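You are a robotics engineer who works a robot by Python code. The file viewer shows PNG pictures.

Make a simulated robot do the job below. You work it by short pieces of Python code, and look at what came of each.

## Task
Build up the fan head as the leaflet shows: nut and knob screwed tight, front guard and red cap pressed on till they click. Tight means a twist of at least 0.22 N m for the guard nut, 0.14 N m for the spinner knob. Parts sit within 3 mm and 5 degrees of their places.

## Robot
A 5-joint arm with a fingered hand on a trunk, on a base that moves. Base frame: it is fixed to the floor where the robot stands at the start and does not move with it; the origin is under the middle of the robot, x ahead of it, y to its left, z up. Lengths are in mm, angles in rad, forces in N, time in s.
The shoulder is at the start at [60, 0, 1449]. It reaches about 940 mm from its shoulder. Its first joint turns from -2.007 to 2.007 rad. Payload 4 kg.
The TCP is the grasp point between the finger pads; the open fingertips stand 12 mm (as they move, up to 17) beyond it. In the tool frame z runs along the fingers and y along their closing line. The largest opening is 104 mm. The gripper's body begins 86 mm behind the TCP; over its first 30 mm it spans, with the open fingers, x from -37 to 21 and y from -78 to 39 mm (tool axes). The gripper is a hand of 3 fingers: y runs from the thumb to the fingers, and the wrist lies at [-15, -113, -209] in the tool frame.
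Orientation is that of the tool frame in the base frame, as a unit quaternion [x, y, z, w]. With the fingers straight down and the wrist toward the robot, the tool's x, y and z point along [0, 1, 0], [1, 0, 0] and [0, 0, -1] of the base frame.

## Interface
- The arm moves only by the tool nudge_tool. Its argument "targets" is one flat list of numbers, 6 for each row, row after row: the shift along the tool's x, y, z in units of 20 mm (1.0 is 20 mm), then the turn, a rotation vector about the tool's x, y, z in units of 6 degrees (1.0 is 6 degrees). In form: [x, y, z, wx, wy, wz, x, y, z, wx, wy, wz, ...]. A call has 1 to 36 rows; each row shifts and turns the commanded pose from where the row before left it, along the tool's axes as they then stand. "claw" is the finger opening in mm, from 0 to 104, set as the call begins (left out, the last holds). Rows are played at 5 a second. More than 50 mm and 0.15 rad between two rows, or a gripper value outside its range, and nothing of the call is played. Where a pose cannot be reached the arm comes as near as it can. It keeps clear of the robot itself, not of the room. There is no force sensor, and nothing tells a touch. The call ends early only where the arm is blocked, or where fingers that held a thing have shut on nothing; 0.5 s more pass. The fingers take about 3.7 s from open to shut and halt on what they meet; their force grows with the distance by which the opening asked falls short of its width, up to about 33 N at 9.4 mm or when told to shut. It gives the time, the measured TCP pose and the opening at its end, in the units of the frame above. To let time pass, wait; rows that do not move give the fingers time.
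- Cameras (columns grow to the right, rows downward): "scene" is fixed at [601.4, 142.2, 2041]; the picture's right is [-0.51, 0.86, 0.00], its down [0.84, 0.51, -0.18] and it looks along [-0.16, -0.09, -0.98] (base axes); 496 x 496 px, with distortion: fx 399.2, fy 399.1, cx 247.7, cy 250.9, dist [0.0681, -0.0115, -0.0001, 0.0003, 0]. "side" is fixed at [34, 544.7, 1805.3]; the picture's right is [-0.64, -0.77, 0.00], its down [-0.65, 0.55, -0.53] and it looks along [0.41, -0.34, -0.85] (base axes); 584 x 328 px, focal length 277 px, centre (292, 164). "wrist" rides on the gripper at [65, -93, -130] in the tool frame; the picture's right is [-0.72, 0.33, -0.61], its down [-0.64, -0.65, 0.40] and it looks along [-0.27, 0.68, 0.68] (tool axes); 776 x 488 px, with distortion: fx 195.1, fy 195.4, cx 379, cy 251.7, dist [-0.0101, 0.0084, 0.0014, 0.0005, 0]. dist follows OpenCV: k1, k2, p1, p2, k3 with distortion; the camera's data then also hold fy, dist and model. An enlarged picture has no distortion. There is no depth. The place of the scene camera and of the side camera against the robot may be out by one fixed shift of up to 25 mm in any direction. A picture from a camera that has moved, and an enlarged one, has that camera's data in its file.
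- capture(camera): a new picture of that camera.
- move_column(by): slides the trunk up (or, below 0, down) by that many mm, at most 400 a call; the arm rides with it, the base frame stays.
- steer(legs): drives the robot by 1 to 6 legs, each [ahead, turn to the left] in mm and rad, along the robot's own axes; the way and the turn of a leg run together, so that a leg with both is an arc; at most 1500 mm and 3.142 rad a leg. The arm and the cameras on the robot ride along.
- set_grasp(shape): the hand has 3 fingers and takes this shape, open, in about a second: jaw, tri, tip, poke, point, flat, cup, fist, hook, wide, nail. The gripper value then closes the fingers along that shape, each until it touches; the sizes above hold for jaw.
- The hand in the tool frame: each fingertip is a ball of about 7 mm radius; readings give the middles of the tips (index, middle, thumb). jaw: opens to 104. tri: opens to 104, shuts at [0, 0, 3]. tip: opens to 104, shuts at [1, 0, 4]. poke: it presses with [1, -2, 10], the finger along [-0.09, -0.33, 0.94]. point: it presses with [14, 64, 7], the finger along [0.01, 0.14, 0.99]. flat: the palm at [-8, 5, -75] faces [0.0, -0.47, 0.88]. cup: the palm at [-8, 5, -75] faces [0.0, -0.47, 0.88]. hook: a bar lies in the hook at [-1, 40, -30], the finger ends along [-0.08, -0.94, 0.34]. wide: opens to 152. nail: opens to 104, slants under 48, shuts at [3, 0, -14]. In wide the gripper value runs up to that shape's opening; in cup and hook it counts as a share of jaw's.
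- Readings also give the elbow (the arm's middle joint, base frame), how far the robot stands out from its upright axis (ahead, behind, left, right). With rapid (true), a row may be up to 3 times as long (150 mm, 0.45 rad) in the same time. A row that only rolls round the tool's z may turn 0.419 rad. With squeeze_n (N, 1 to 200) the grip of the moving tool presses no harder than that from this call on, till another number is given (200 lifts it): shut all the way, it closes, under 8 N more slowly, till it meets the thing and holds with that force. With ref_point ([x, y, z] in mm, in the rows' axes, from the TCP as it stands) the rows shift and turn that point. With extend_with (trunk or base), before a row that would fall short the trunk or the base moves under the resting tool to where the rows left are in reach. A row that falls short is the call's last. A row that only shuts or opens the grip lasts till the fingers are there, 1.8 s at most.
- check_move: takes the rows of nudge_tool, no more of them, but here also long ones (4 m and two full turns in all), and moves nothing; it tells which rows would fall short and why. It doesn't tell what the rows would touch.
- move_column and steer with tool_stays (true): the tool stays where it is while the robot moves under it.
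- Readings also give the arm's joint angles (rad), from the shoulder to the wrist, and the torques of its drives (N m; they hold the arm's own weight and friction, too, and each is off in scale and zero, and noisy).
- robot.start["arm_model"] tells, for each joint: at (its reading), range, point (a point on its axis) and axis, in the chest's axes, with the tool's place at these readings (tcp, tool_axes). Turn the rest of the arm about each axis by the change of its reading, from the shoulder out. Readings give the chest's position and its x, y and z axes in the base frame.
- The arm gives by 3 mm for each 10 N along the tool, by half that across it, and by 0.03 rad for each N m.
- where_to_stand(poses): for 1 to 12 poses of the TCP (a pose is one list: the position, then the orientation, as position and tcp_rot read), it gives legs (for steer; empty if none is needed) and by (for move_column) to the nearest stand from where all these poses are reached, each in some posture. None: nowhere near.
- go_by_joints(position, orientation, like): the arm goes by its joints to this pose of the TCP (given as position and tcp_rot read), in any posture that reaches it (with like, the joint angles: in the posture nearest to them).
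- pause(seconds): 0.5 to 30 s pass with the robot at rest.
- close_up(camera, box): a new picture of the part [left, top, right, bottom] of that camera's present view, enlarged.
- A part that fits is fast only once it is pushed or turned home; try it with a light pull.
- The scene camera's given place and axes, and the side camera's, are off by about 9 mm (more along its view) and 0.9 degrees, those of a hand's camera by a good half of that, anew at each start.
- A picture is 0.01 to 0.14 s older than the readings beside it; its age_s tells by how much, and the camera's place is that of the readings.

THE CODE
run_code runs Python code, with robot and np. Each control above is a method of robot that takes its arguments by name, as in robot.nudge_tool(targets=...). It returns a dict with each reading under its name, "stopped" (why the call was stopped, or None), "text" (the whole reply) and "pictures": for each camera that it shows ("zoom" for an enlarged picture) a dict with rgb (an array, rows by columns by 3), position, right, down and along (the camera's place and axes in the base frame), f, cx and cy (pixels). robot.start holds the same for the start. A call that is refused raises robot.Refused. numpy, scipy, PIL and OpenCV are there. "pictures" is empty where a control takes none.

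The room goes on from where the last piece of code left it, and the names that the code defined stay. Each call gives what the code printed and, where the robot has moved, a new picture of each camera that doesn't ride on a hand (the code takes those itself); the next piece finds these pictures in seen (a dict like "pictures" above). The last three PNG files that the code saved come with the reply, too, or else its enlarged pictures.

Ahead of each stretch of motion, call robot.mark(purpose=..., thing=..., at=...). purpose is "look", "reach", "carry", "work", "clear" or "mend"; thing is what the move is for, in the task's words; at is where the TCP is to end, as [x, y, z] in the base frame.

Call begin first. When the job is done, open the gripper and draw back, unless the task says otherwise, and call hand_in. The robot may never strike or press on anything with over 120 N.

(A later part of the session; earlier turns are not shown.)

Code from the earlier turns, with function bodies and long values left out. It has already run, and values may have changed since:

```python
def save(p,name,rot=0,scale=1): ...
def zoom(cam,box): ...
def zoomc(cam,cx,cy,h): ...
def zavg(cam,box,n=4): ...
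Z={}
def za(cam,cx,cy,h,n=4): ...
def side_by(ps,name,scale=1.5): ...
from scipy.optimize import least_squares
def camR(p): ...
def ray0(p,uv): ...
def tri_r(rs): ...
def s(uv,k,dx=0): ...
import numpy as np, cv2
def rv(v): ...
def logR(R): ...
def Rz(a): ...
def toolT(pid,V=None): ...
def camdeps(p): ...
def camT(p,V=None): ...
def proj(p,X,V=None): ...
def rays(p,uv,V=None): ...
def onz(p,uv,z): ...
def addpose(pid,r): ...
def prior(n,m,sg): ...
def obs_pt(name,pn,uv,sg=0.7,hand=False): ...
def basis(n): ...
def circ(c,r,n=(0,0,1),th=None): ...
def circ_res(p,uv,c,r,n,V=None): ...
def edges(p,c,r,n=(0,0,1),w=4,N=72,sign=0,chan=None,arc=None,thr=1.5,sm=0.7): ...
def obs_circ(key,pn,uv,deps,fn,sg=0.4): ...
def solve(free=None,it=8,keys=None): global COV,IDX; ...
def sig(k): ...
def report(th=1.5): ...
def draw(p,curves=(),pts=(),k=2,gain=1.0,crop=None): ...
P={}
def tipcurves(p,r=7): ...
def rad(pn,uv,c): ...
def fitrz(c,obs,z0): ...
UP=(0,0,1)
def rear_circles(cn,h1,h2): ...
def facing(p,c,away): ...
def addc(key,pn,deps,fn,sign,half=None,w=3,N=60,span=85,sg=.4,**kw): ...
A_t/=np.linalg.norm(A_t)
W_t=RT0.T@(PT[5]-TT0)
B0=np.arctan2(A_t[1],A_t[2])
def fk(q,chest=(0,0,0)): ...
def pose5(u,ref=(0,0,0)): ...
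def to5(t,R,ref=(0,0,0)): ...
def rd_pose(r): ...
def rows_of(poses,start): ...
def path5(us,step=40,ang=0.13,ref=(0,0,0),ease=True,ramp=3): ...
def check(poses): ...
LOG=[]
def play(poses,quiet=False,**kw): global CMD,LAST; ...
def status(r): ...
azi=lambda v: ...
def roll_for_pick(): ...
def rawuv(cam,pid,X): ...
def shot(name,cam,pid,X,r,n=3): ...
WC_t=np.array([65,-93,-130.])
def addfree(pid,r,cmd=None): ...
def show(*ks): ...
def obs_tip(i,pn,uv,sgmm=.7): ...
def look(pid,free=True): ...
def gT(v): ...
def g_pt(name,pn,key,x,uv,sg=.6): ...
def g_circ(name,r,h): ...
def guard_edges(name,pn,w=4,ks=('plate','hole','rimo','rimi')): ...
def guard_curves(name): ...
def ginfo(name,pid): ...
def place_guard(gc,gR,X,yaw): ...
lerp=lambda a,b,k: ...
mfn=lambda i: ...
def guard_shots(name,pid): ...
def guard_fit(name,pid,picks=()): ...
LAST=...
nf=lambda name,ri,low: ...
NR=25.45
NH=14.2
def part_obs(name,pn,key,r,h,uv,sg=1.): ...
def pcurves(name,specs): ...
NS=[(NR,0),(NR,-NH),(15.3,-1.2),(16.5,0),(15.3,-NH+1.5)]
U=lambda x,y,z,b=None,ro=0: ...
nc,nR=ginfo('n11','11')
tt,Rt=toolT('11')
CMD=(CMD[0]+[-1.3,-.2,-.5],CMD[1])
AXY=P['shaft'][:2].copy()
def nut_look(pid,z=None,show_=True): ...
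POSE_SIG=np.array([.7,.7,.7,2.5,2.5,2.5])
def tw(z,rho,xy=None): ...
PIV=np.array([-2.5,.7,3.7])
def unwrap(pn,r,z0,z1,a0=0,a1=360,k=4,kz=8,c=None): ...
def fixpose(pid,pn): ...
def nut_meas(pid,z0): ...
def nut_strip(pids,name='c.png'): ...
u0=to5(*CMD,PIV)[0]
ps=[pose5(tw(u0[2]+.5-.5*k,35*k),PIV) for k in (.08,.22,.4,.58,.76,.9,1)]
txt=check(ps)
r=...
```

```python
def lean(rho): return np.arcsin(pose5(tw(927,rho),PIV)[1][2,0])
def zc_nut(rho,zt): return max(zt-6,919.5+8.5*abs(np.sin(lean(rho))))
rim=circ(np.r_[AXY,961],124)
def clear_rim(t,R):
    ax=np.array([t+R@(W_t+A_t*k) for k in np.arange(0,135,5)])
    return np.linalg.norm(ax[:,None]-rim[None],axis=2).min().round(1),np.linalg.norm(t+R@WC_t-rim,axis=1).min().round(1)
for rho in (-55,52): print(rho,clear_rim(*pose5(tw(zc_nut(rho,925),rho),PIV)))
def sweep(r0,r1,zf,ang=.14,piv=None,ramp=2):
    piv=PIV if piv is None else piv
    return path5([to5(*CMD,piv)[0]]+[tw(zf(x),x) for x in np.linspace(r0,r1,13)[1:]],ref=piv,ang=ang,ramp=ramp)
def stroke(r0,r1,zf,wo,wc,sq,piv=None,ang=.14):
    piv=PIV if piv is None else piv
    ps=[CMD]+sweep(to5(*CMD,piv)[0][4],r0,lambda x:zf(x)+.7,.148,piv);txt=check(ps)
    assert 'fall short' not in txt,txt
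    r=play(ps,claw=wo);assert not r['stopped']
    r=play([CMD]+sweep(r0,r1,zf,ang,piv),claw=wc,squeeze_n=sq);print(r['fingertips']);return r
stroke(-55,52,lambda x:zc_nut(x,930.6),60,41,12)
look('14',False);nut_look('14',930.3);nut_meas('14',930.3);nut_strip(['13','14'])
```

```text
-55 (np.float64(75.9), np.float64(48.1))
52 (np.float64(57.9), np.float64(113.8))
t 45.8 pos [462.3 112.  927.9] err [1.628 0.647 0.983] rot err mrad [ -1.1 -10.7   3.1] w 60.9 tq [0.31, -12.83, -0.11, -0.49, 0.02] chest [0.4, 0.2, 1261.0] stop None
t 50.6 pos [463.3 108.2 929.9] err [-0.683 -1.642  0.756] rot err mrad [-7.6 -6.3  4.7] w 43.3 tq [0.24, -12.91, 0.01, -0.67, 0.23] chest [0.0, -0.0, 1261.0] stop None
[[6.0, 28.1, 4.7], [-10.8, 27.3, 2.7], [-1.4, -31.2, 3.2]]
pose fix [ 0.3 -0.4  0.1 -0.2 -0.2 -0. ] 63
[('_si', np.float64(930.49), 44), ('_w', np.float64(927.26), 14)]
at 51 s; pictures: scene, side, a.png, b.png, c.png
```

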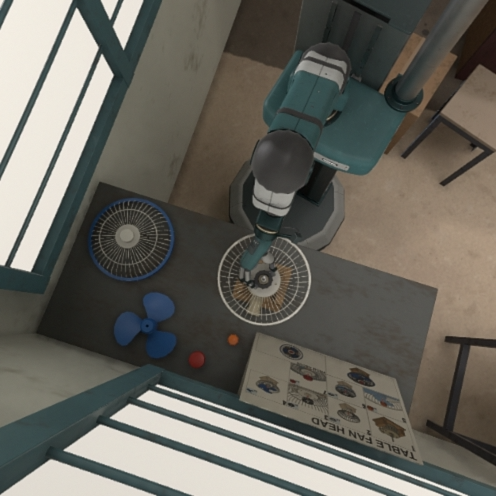

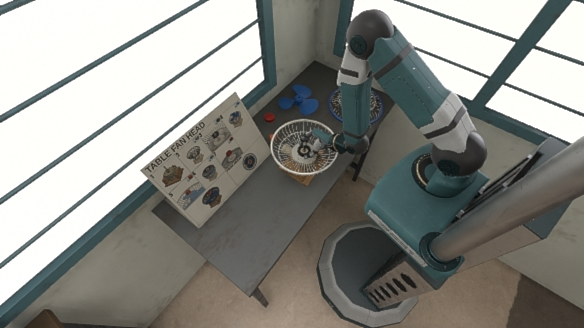

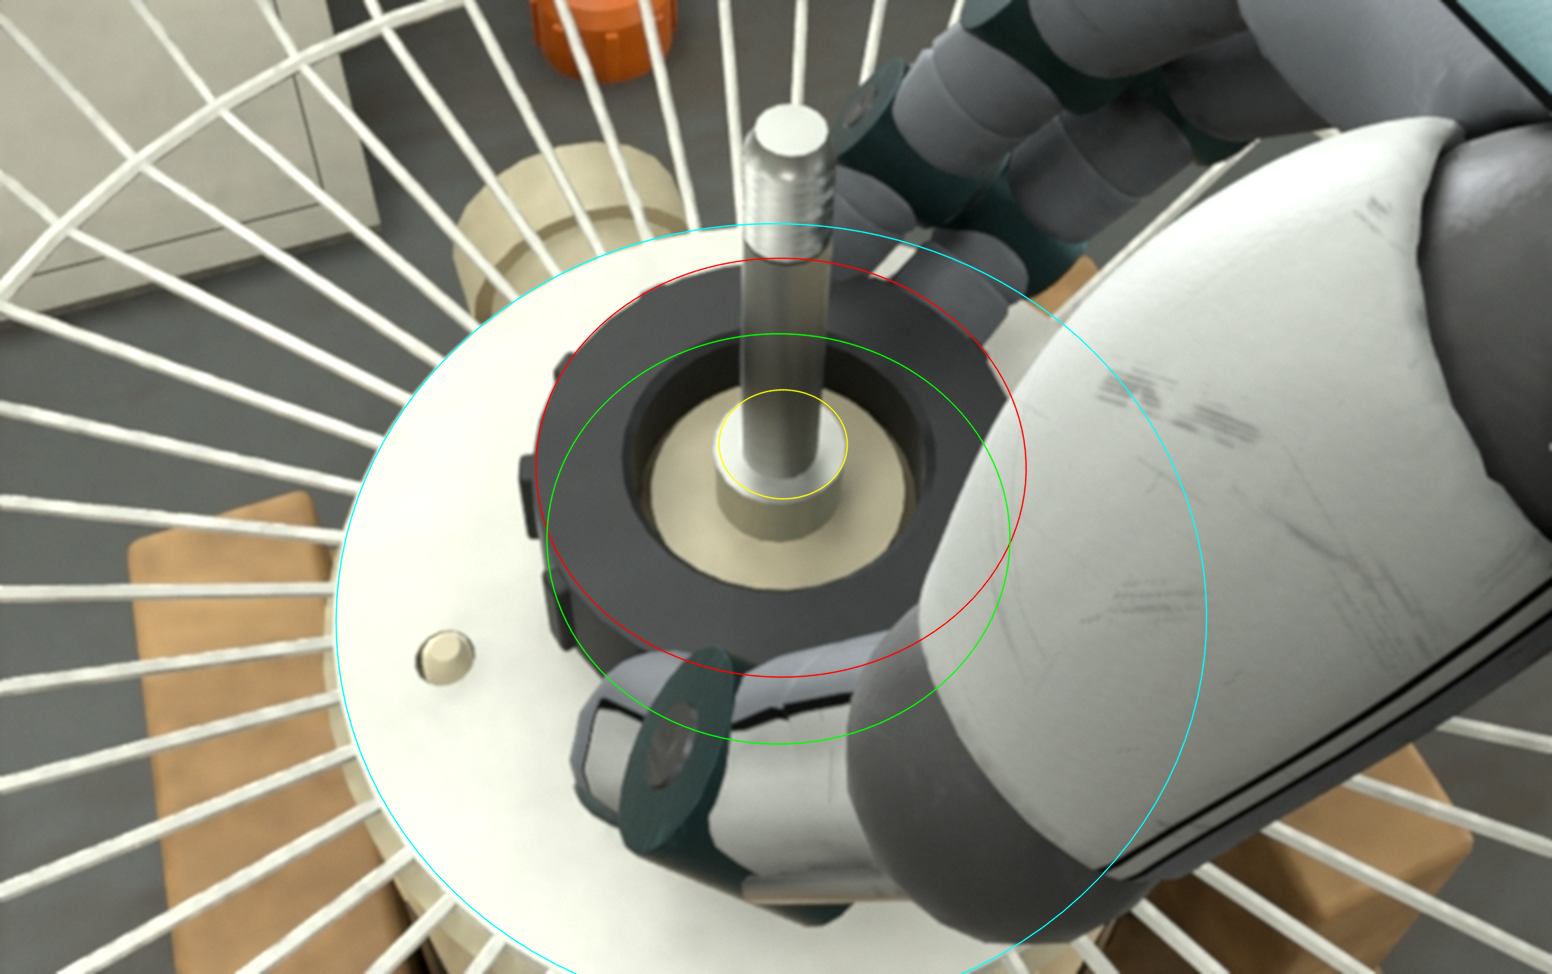

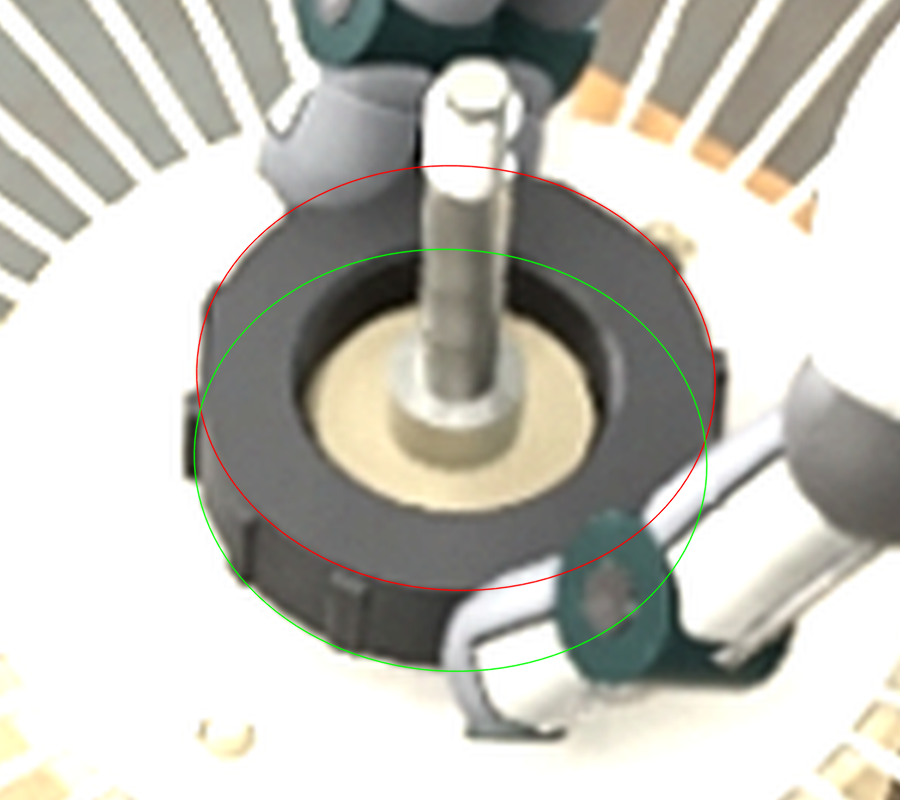

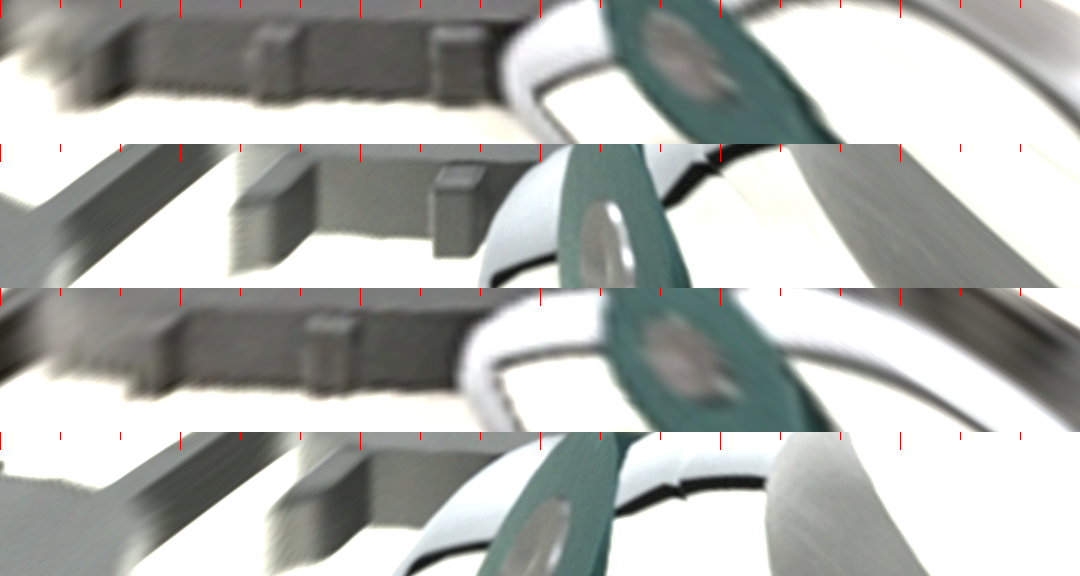

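```python
def nut_z(pid,z0):
    p=Z['n'+pid+'_si'];a=facing(p,np.r_[AXY,0],False);out=[]
    for r_,h,sg_,arc in [(16.4,0,-1,(a-50,a+40)),(NR,NH,1,(a-50,a+40))]:
        uv=edges(p,[*AXY,z0-h],r_,w=5,N=60,sign=sg_,arc=arc,thr=8)
        out.append(round(least_squares(lambda x:circ_res(p,uv,np.r_[AXY,x[0]-h],r_,UP),[z0],loss='soft_l1',f_scale=.3).x[0],2))
    return out
def strip(pids,name='c.png'):
    rows=[]
    for pid in pids:
        a=np.clip(unwrap('n'+pid+'_si',NR+.7,908,935,60,240,k=6,kz=6)*2.8,0,255).astype(np.uint8)
        for d in range(0,180,10): a[:8 if d%30 else 18,d*6]=(255,0,0)
        rows.append(a)
    save(np.vstack(rows),name)
for pid in ['12','13','14']: print(pid,nut_z(pid,930.5))
zt=nut_z('14',930.5)[0];pids=['14']
for i in (15,16):
    r=stroke(-55,52,lambda x:zc_nut(x,zt-.4),60,41,12);pid=str(i);look(pid,False);nut_look(pid,zt-.7);zz=nut_z(pid,zt-.7);print(pid,zz);pids.append(pid)
    dz=zt-zz[0];zt=zz[0]
    if dz<.3 or r['stopped']: break
strip(pids)
```

```text
12 [np.float64(931.53), np.float64(931.02)]
13 [np.float64(931.35), np.float64(931.11)]
14 [np.float64(930.89), np.float64(930.63)]
t 54.8 pos [461.8 111.9 928.5] err [1.128 0.547 1.583] rot err mrad [-4.2 -5.2  3.7] w 61.2 tq [0.28, -12.21, 0.1, -0.49, -0.04] chest [0.5, 0.3, 1261.1] stop None
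t 59.3 pos [465.  110.5 930.8] err [1.017 0.658 1.656] rot err mrad [ 0.1 -6.9  5. ] w 43.2 tq [1.57, -12.14, 1.38, -0.29, -0.02] chest [0.4, 0.4, 1261.1] stop None
[[6.6, 28.3, 4.1], [-10.0, 28.7, 3.9], [-0.5, -31.1, 3.3]]
15 [np.float64(930.42), np.float64(930.05)]
t 63.5 pos [461.2 112.3 928.8] err [0.528 0.947 1.883] rot err mrad [-1.7 -5.9  2.5] w 61.5 tq [0.58, -13.0, 0.36, -0.47, -0.01] chest [0.5, 0.3, 1261.1] stop None
t 68.0 pos [466.  110.3 931.3] err [2.017 0.458 2.156] rot err mrad [-0.7 -6.6  0.3] w 42.2 tq [2.31, -12.89, 1.26, -0.46, 0.09] chest [0.4, 0.6, 1261.1] stop None
[[5.7, 27.8, 3.7], [-9.2, 29.3, 2.3], [0.2, -31.1, 2.3]]
16 [np.float64(929.96), np.float64(929.51)]
at 68 s; pictures: scene, side, a.png, b.png, c.png
```

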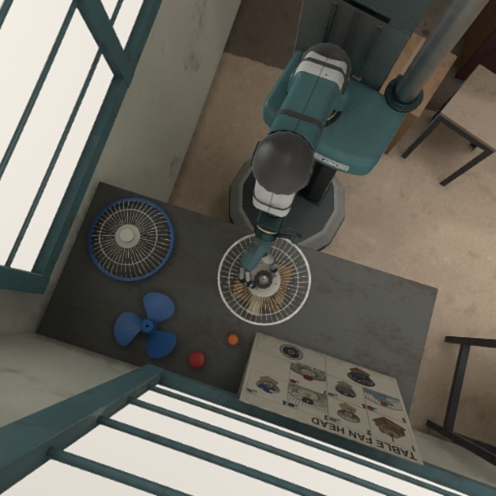

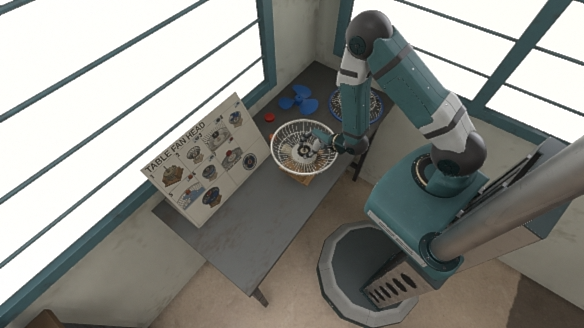

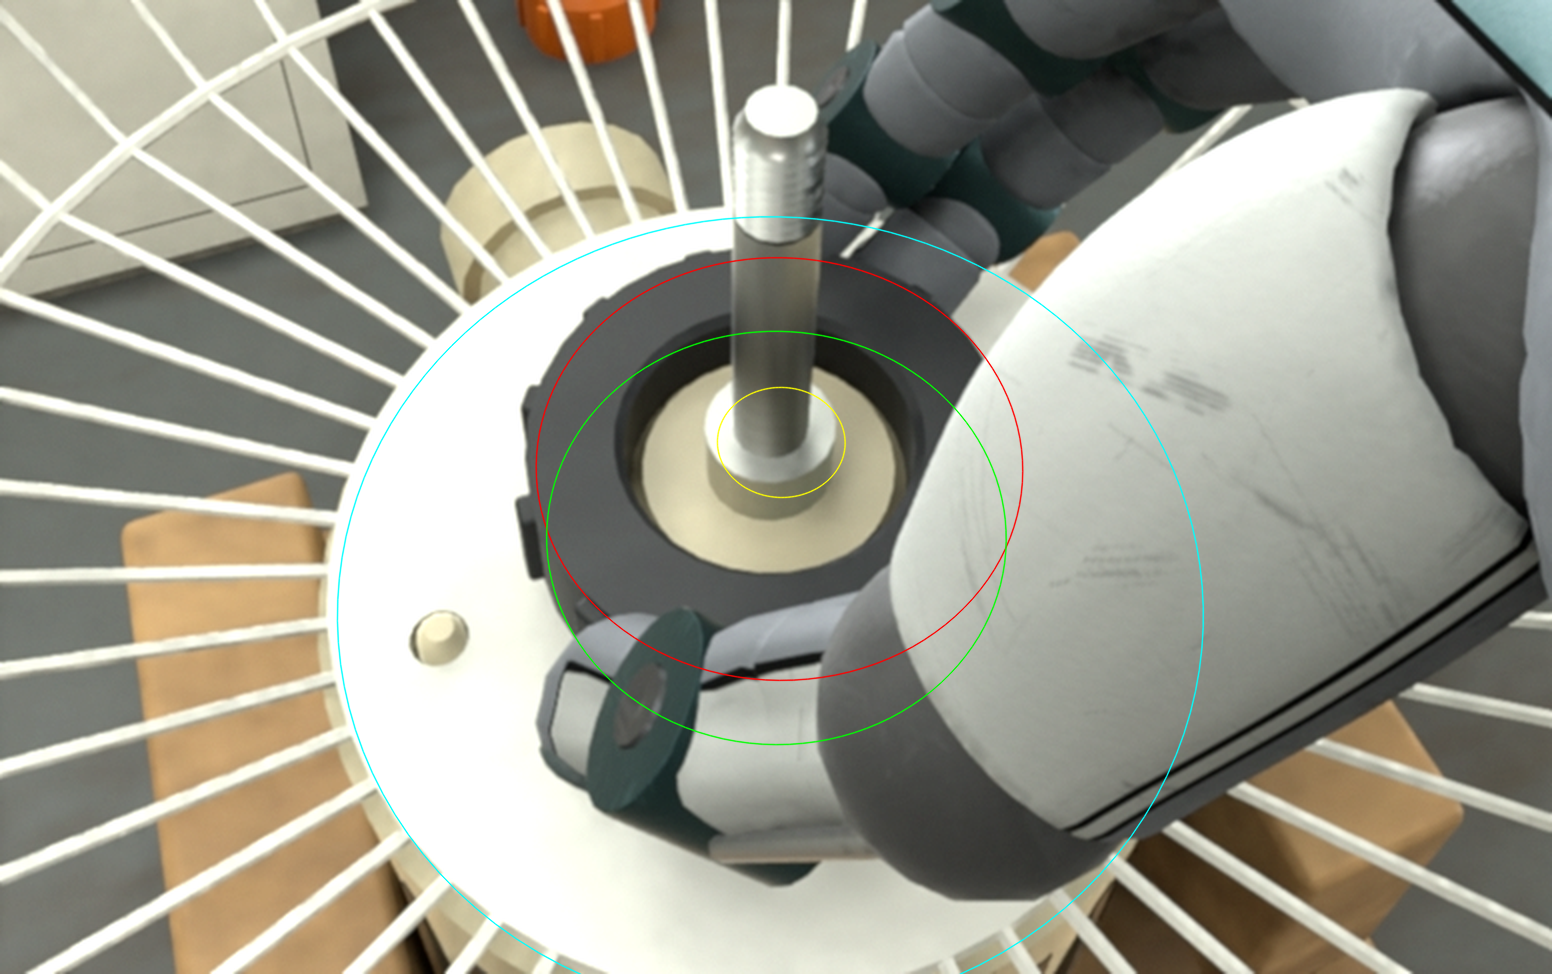

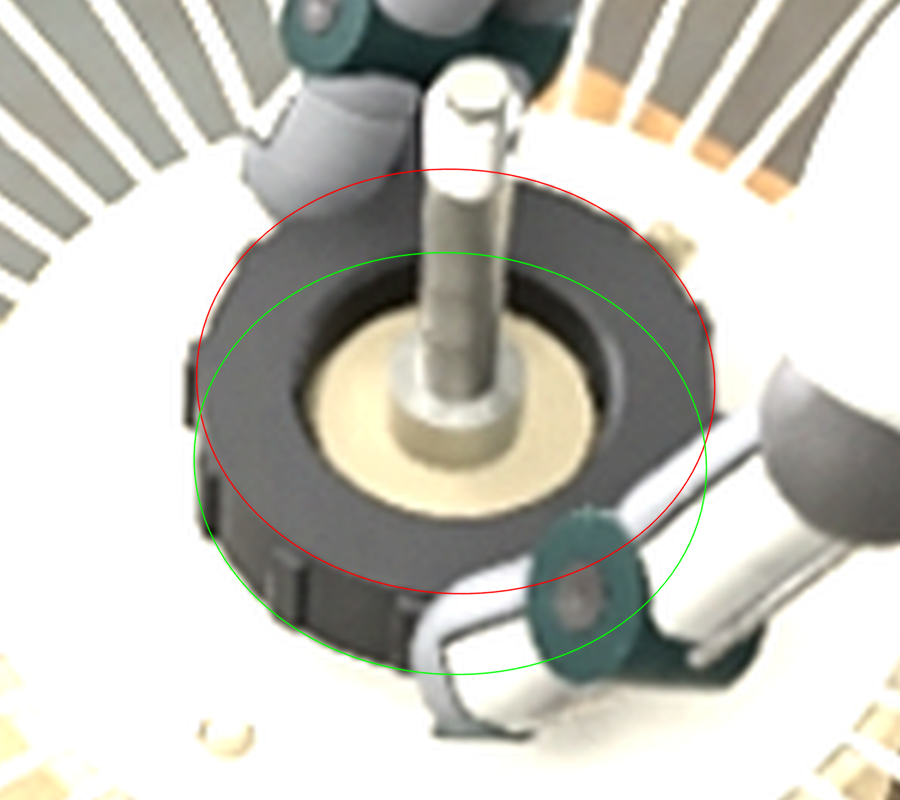

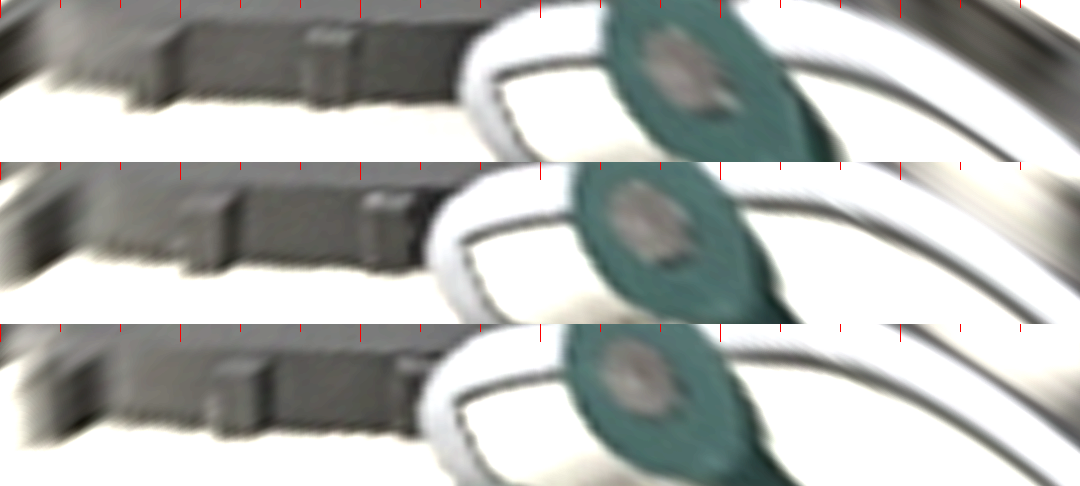

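```python
def fixpose(pid,pn,wide=False):
    p=Z[pn];a=facing(p,np.r_[AXY,0],False);prior('pose:'+pid,np.zeros(6),[.9,.9,.9,2.5,2.5,2.5])
    for w_ in (10,5,3):
        uv=addc('g7plate',pn,['g7','rd'],g_circ('g7',lambda V:V['rd'][0],0),-1,arc=(a-170,a+(170 if wide else 10)),w=w_,N=120,thr=8);solve(['pose:'+pid])
    tt,Rt=toolT(pid);return tt,Rt,len(uv)
for pid,i in [('14',-5),('15',-3),('16',-1)]:
    tt,Rt,n_=fixpose(pid,'n'+pid+'_w');c=LOG[i][0];rr=LOG[i][1];tf,Rf=fk(rr['joint angles'],rr['chest position'])
    print(pid,n_,P['pose:'+pid].round(1),'true-cmd',tt-c[0],'fk-cmd',tf-c[0],(1000*logR(Rf@c[1].T)).round(1))
for c,rr in LOG:
    tf,Rf=fk(rr['joint angles'],rr['chest position']);t,R=rd_pose(rr)
    print(rr['time'],(t-c[0]).round(1),(1000*logR(R@c[1].T)).round(0),'| fk',(tf-c[0]).round(1),(1000*logR(Rf@c[1].T)).round(0))
print(LAST['text'])
```

```text
14 81 [ 0.3 -0.4  0.2 -0.3 -0.2 -0. ] true-cmd [-0.428 -2.038  0.953] fk-cmd [ 0.45 -0.81  1.26] [-7.4 -5.2  5. ]
15 84 [-1.  -1.2 -0.6 -0.9  0.   0. ] true-cmd [ 0.042 -0.587  1.089] fk-cmd [0.502 0.003 1.023] [-3.6 -4.5  2.8]
16 83 [-1.4 -1.  -0.8 -0.5  0.1  0. ] true-cmd [ 0.617 -0.557  1.325] fk-cmd [1.396 0.403 1.086] [ 0.  -6.9  0.3]
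7.0 [-0.6 -0.  -0.3] [-1.  1. -2.] | fk [-0.6  0.7 -0.6] [-0.  0. -2.]
8.6 [-1.5 -0.9 -0.4] [-1.  1.  1.] | fk [-0.9  0.7 -0.4] [ 1. -0.  1.]
11.3 [-1.5 -1.2 -0.6] [-4.  4.  3.] | fk [-1.3 -0.3 -1.2] [-5.  2.  2.]
15.1 [ 0.8 -0.2  0.1] [-2.  4.  2.] | fk [ 0.7  0.2 -0.2] [-1.  4.  3.]
16.9 [ 0.5 -0.9  0. ] [ 0. -1. -3.] | fk [ 0.  -0.5 -0.9] [ 0. -1. -3.]
18.4 [-0.2  0.1 -0.7] [-0.  2. -1.] | fk [-0.1 -0.2 -1. ] [-1.  2.  0.]
19.7 [-0.6 -0.7  0.3] [-2.  0. -0.] | fk [-0.7  0.3  0. ] [-0.  0.  0.]
20.8 [-0.6 -0.7 -0. ] [-2.  0. -0.] | fk [ 0.1  0.6 -0. ] [ 0. -1.  0.]
27.0 [-0.3  0.5 -2.2] [2. 1. 0.] | fk [-1.5  0.2 -2.1] [ 3.  3. -3.]
31.5 [-0.8 -1.6  0.4] [ 1. -2. -0.] | fk [-0.2 -0.8  1.1] [-2. -1.  0.]
33.4 [-0.6 -1.2  0.6] [ 1. -2. -0.] | fk [0.4 0.7 1. ] [-1. -2.  1.]
38.0 [-1.5 -0.5 -0.8] [-1. -2.  1.] | fk [-0.7 -0.1 -1.3] [-1. -2.  2.]
39.4 [ 0.6  1.8 -1.8] [ 0. -3.  0.] | fk [ 0.6  0.6 -1.1] [-1. -1.  3.]
40.2 [0.2 0.8 2.2] [-1. -4.  3.] | fk [1.  0.5 1.6] [-0. -4.  3.]
42.0 [ 1.1 -0.8  1.3] [-2.  0.  1.] | fk [ 1.4 -0.3  0.9] [-1.  1. -0.]
45.8 [1.6 0.6 1. ] [ -1. -11.   3.] | fk [1.6 1.  1.5] [-1. -9.  4.]
50.6 [-0.7 -1.6  0.8] [-8. -6.  5.] | fk [ 0.4 -0.8  1.3] [-7. -5.  5.]
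54.8 [1.1 0.5 1.6] [-4. -5.  4.] | fk [1.3 1.  1.2] [-2. -5.  4.]
59.3 [1.  0.7 1.7] [ 0. -7.  5.] | fk [0.5 0.  1. ] [-4. -5.  3.]
63.5 [0.5 0.9 1.9] [-2. -6.  3.] | fk [ 0.8 -0.1  1.4] [-3. -4.  2.]
68.0 [2.  0.5 2.2] [-1. -7.  0.] | fk [1.4 0.4 1.1] [ 0. -7.  0.]
time: 68.0
position: [466.0, 110.3, 931.3]
tcp_rot: [0.814, 0.482, 0.28, -0.162]
width: 42.2
shape: jaw
fingertips: [[5.7, 27.8, 3.7], [-9.2, 29.3, 2.3], [0.2, -31.1, 2.3]]
joint angles: [-0.176, 0.915, 0.0, 2.475, 0.0, -1.141, 0.906]
joint torques: [2.31, -12.89, -0.35, 1.26, 0.04, -0.46, 0.09]
elbow: [346.7, 52.7, 1439.4]
joints allow a turn about the tool's z of: [0.0, 0.0]
trunk travel left (down, up): [-772.0, 218.0]
robot x, y, heading: [0.8, 2.0, 0.001]
stands out: [512.0, 286.0, 326.0, 326.0]
chest position: [0.4, 0.6, 1261.1]
chest axes: [[1.0, 0.0002, 0.0], [-0.0002, 1.0, -0.0005], [0.0, 0.0005, 1.0]]
at 68 s; pictures: none, as the robot has not moved
```

```python
CMD=(CMD[0]+[.9,.2,1.1],CMD[1])
pids=['16']
for i in range(17,22):
    r=stroke(-56,53,lambda x:zc_nut(x,zt-.8),60,41,12);pid=str(i);look(pid,False);nut_look(pid,zt-.9);zz=nut_z(pid,zt-.5);print(pid,zz);pids.append(pid)
    dz=zt-zz[0];zt=zz[0]
    if dz<.3 or r['stopped']: break
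strip(pids)
```

```text
t 72.5 pos [459.2 112.1 928.1] err [-1.435  0.784  1.145] rot err mrad [-0.5 -3.9  2.6] w 62.4 tq [0.32, -13.16, 0.68, -0.38, -0.02] chest [0.2, 0.2, 1261.1] stop None
t 77.2 pos [465.2 108.5 930.2] err [ 1.254 -1.283  0.944] rot err mrad [-10.3 -12.9   5.6] w 43.6 tq [2.36, -10.47, 2.71, 0.33, -0.04] chest [-0.1, 0.7, 1261.3] stop None
[[6.7, 28.3, 3.7], [-10.5, 29.7, 3.7], [-0.5, -30.9, 2.5]]
17 [np.float64(929.47), np.float64(929.21)]
t 81.8 pos [460.7 112.6 928.4] err [0.065 1.284 1.445] rot err mrad [ 3.8 -5.1  2.1] w 60.0 tq [0.48, -12.37, 0.19, -0.25, -0.01] chest [-0.3, -0.1, 1261.2] stop None
t 86.7 pos [464.6 109.2 928.9] err [ 0.654 -0.583 -0.356] rot err mrad [-7.6 -6.2  7. ] w 44.0 tq [0.55, -11.0, 2.96, 0.24, 0.05] chest [-0.1, -0.5, 1260.4] stop None
[[6.2, 29.0, 4.7], [-8.9, 28.6, 3.3], [-0.3, -30.2, 3.3]]
18 [np.float64(928.91), np.float64(928.72)]
t 91.1 pos [459.7 112.6 928.3] err [-0.935  1.284  1.345] rot err mrad [ 4.8  3.1 -0.6] w 61.6 tq [-0.05, -12.08, 0.97, 0.04, 0.01] chest [-0.5, -1.0, 1260.4] stop None
t 95.9 pos [464.9 109.5 931.2] err [ 0.954 -0.283  1.944] rot err mrad [-3.9 -6.2  4. ] w 43.4 tq [0.56, -12.46, 0.84, -0.16, 0.11] chest [-0.2, -1.0, 1260.3] stop None
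[[5.4, 29.0, 4.7], [-10.4, 29.7, 4.5], [-1.6, -30.0, 3.1]]
19 [np.float64(928.47), np.float64(928.23)]
t 100.4 pos [459.7 113.1 928.7] err [-0.935  1.784  1.745] rot err mrad [ 9.3 -4.6 -0.3] w 60.5 tq [0.2, -11.6, 1.32, 0.15, 0.03] chest [-1.6, -0.5, 1260.8] stop None
t 105.5 pos [465.9 110.8 930.6] err [1.954 1.017 1.344] rot err mrad [-6.3 -8.4  7.6] w 42.9 tq [2.44, -10.7, 2.62, 0.38, 0.01] chest [1.1, 1.3, 1261.2] stop None
[[5.9, 27.4, 4.4], [-8.7, 28.9, 3.8], [-0.1, -29.8, 3.0]]
20 [np.float64(928.02), np.float64(927.71)]
t 110.4 pos [460.  112.3 927.9] err [-0.635  0.984  0.945] rot err mrad [  5.8 -10.2  -0.9] w 61.1 tq [0.45, -11.59, 0.38, -0.02, -0.04] chest [-0.6, -0.1, 1261.6] stop None
t 115.1 pos [464.  110.  930.3] err [0.054 0.217 1.044] rot err mrad [-11.8 -11.6   7.5] w 43.0 tq [2.06, -10.22, 2.87, 0.8, -0.08] chest [-0.2, 0.6, 1260.9] stop None
[[6.1, 29.1, 4.8], [-9.9, 29.4, 3.5], [0.9, -29.6, 3.0]]
21 [np.float64(927.74), np.float64(927.28)]
at 115 s; pictures: scene, side, a.png, b.png, c.png
```

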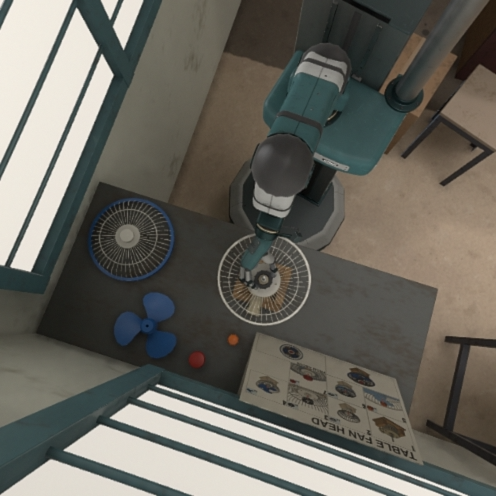

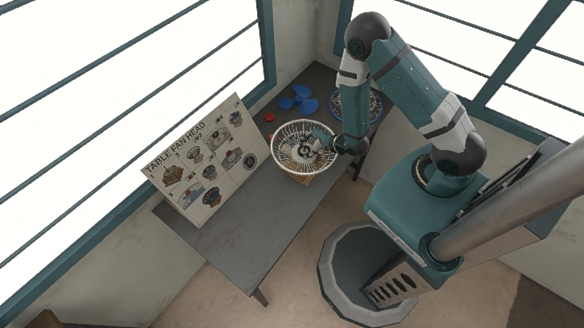

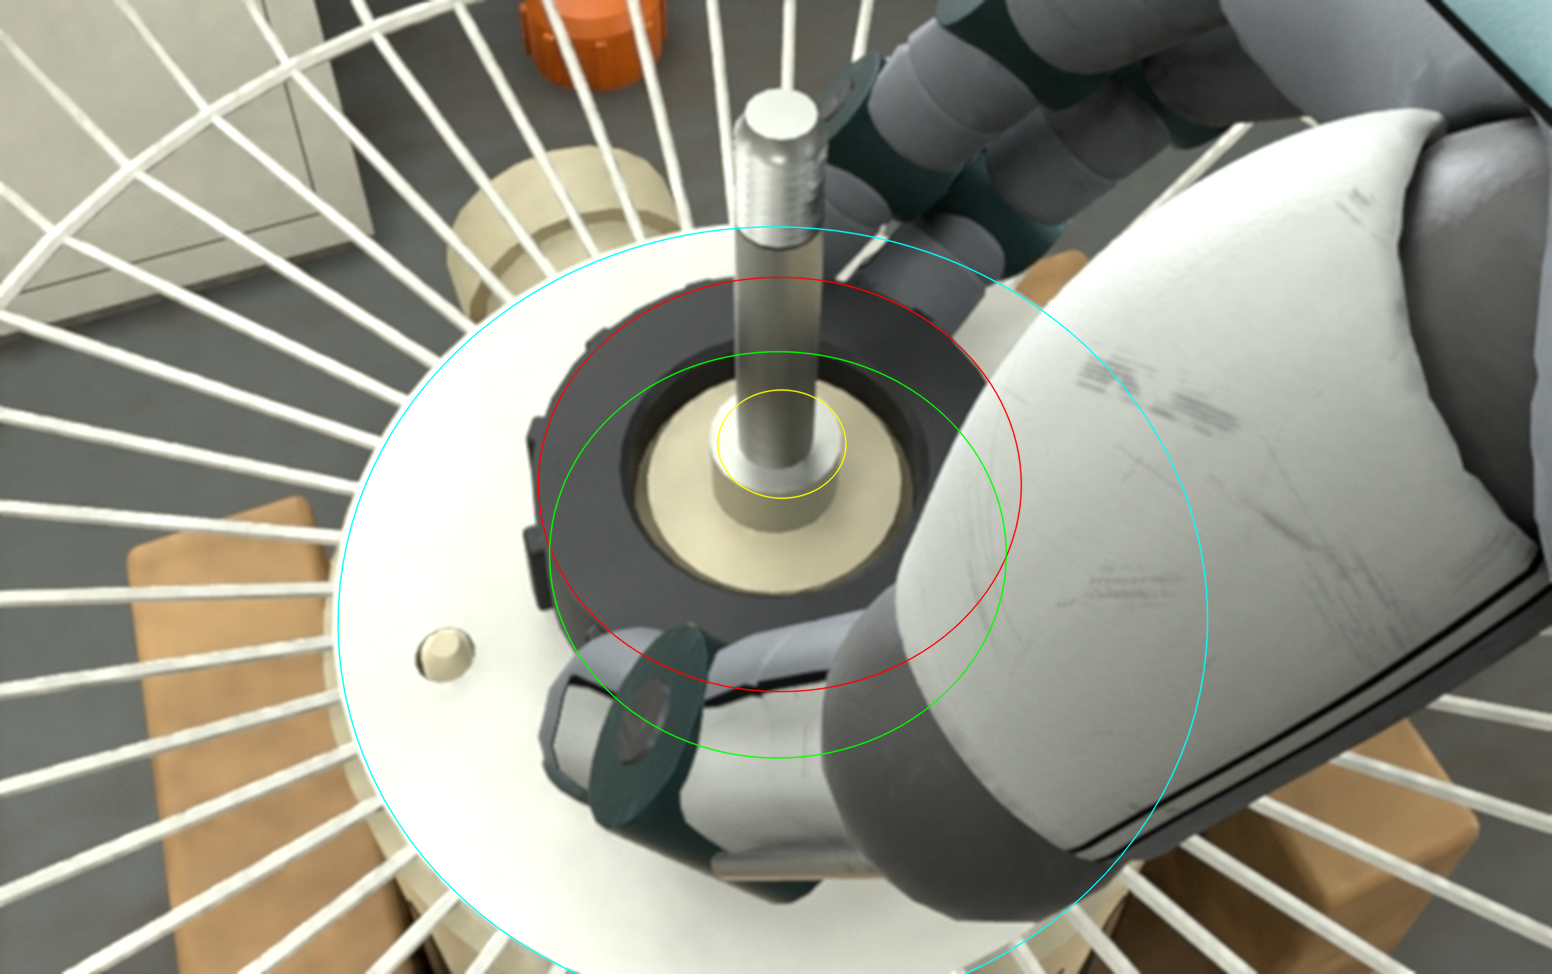

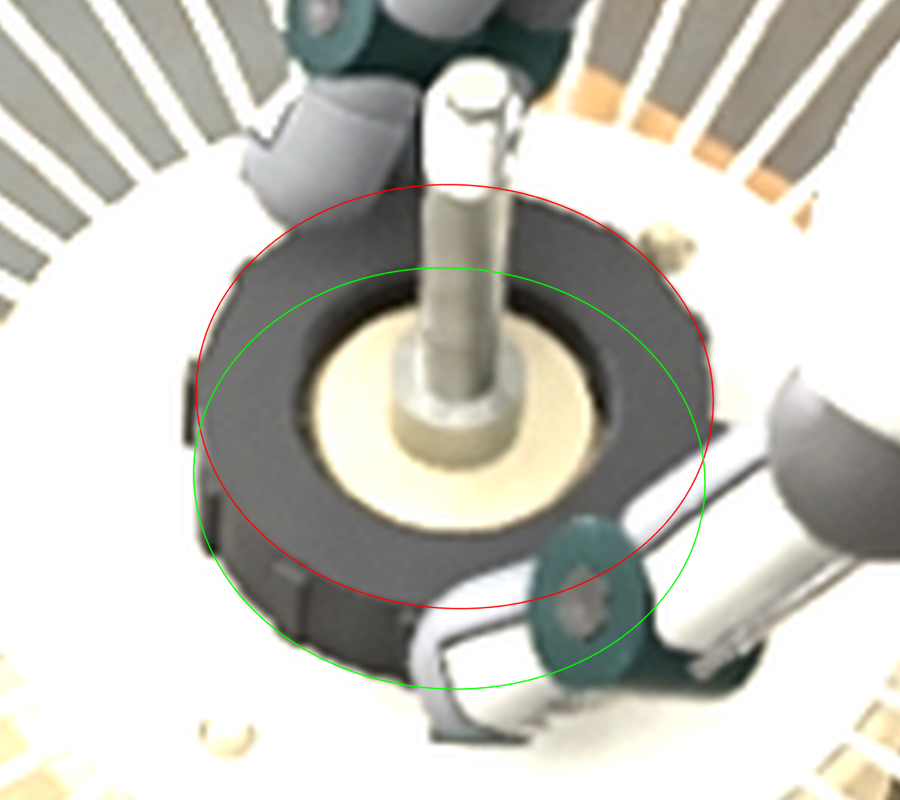

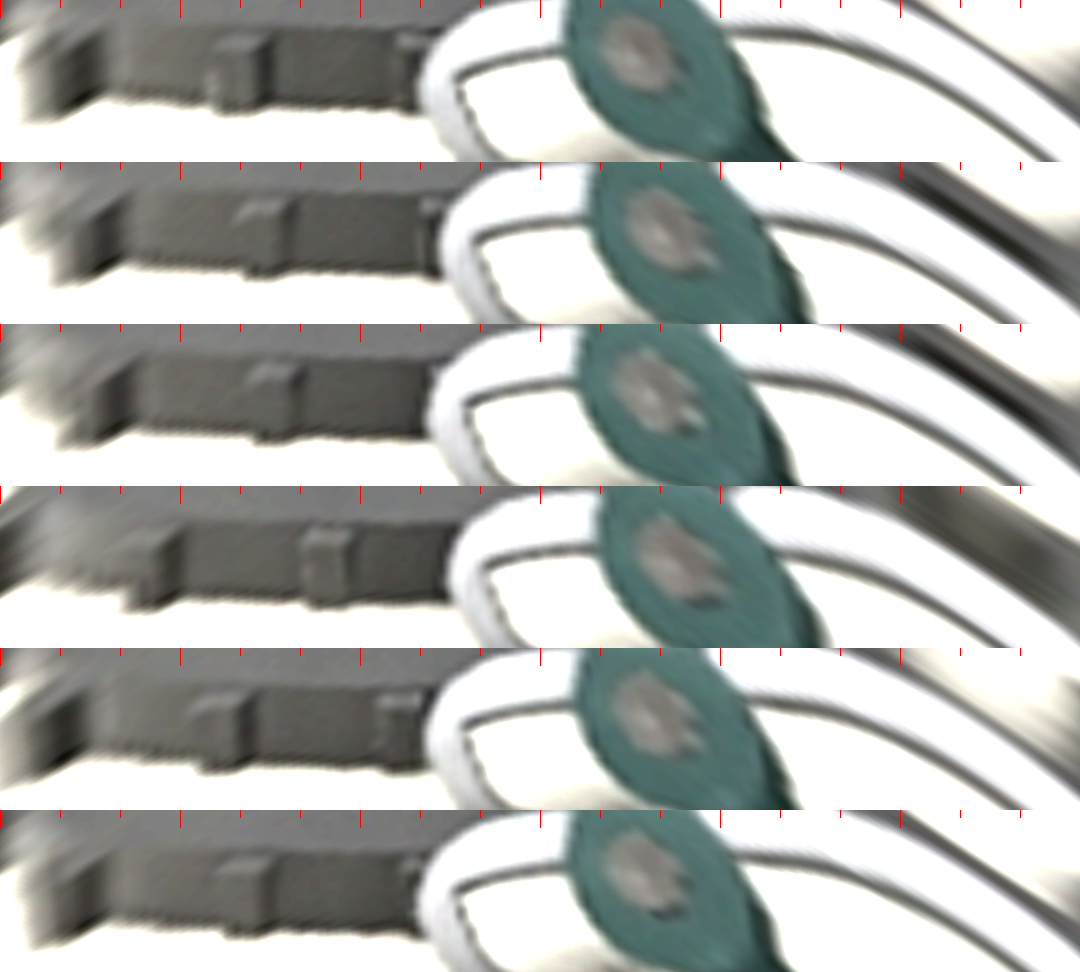

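```python
zt=zz[1];pids=['21']
for i in range(22,26):
    r=stroke(-54,50,lambda x:zc_nut(x,zt-.3)+.4*abs(x)/50,60,41,12);pid=str(i);look(pid,False);nut_look(pid,zt-.45);zz=nut_z(pid,zt-.5);print(pid,zz);pids.append(pid)
    dz=zt-zz[1];zt=zz[1]
    if dz<.2 or r['stopped']: break
strip(pids)
```

```text
t 119.4 pos [460.7 112.8 927.4] err [-0.011  1.41   0.091] rot err mrad [ 6.7 -1.6 -1. ] w 61.4 tq [0.25, -12.83, 0.82, -0.28, 0.07] chest [0.2, -1.1, 1260.9] stop None
t 124.0 pos [464.7 110.4 930.2] err [0.649 0.44  0.882] rot err mrad [ -9.2 -13.4  10.5] w 42.7 tq [0.84, -10.51, 3.25, 0.91, -0.02] chest [0.5, -0.8, 1260.9] stop None
[[6.0, 28.6, 4.0], [-9.8, 28.8, 3.9], [0.1, -31.0, 2.8]]
22 [np.float64(927.65), np.float64(926.84)]
t 128.3 pos [460.4 112.1 927.8] err [-0.311  0.71   0.491] rot err mrad [ 4.4 -0.2  0.6] w 61.5 tq [0.09, -11.62, 1.2, -0.11, -0.04] chest [0.2, -1.2, 1260.8] stop None
t 132.9 pos [463.8 109.5 929.8] err [-0.251 -0.46   0.482] rot err mrad [ -6.8 -11.3   6.8] w 43.6 tq [0.54, -11.84, 1.16, 0.08, 0.05] chest [0.5, -1.1, 1260.9] stop None
[[5.8, 29.0, 3.9], [-10.1, 30.4, 3.4], [-1.0, -30.4, 2.6]]
23 [np.float64(927.7), np.float64(926.31)]
t 137.1 pos [459.4 112.2 928.3] err [-1.311  0.81   0.991] rot err mrad [ 6.8 -3.6 -2.7] w 61.2 tq [-0.51, -12.0, 1.0, 0.19, 0.1] chest [0.1, -1.2, 1260.8] stop None
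t 141.7 pos [463.8 110.7 930.7] err [-0.251  0.74   1.382] rot err mrad [ -8.3 -10.    8.7] w 43.5 tq [2.61, -10.94, 2.99, 0.5, -0.1] chest [-0.2, 0.2, 1260.1] stop None
[[5.9, 28.1, 3.6], [-9.2, 29.6, 4.1], [0.0, -29.9, 3.4]]
24 [np.float64(927.63), np.float64(925.79)]
t 146.2 pos [459.2 111.8 926.7] err [-1.511  0.41  -0.609] rot err mrad [ 3.8 -6.6  3.1] w 61.9 tq [0.2, -10.61, 0.91, 0.27, 0.0] chest [-0.0, 0.8, 1261.3] stop None
t 150.9 pos [464.8 110.5 929.8] err [0.749 0.54  0.482] rot err mrad [ -4.2 -11.9   7. ] w 44.4 tq [2.78, -9.16, 3.23, 1.13, -0.2] chest [0.8, 1.0, 1260.4] stop None
[[6.0, 27.7, 4.1], [-10.2, 30.6, 3.2], [1.3, -30.0, 3.6]]
25 [np.float64(927.64), np.float64(925.39)]
at 151 s; pictures: scene, side, a.png, b.png, c.png
```

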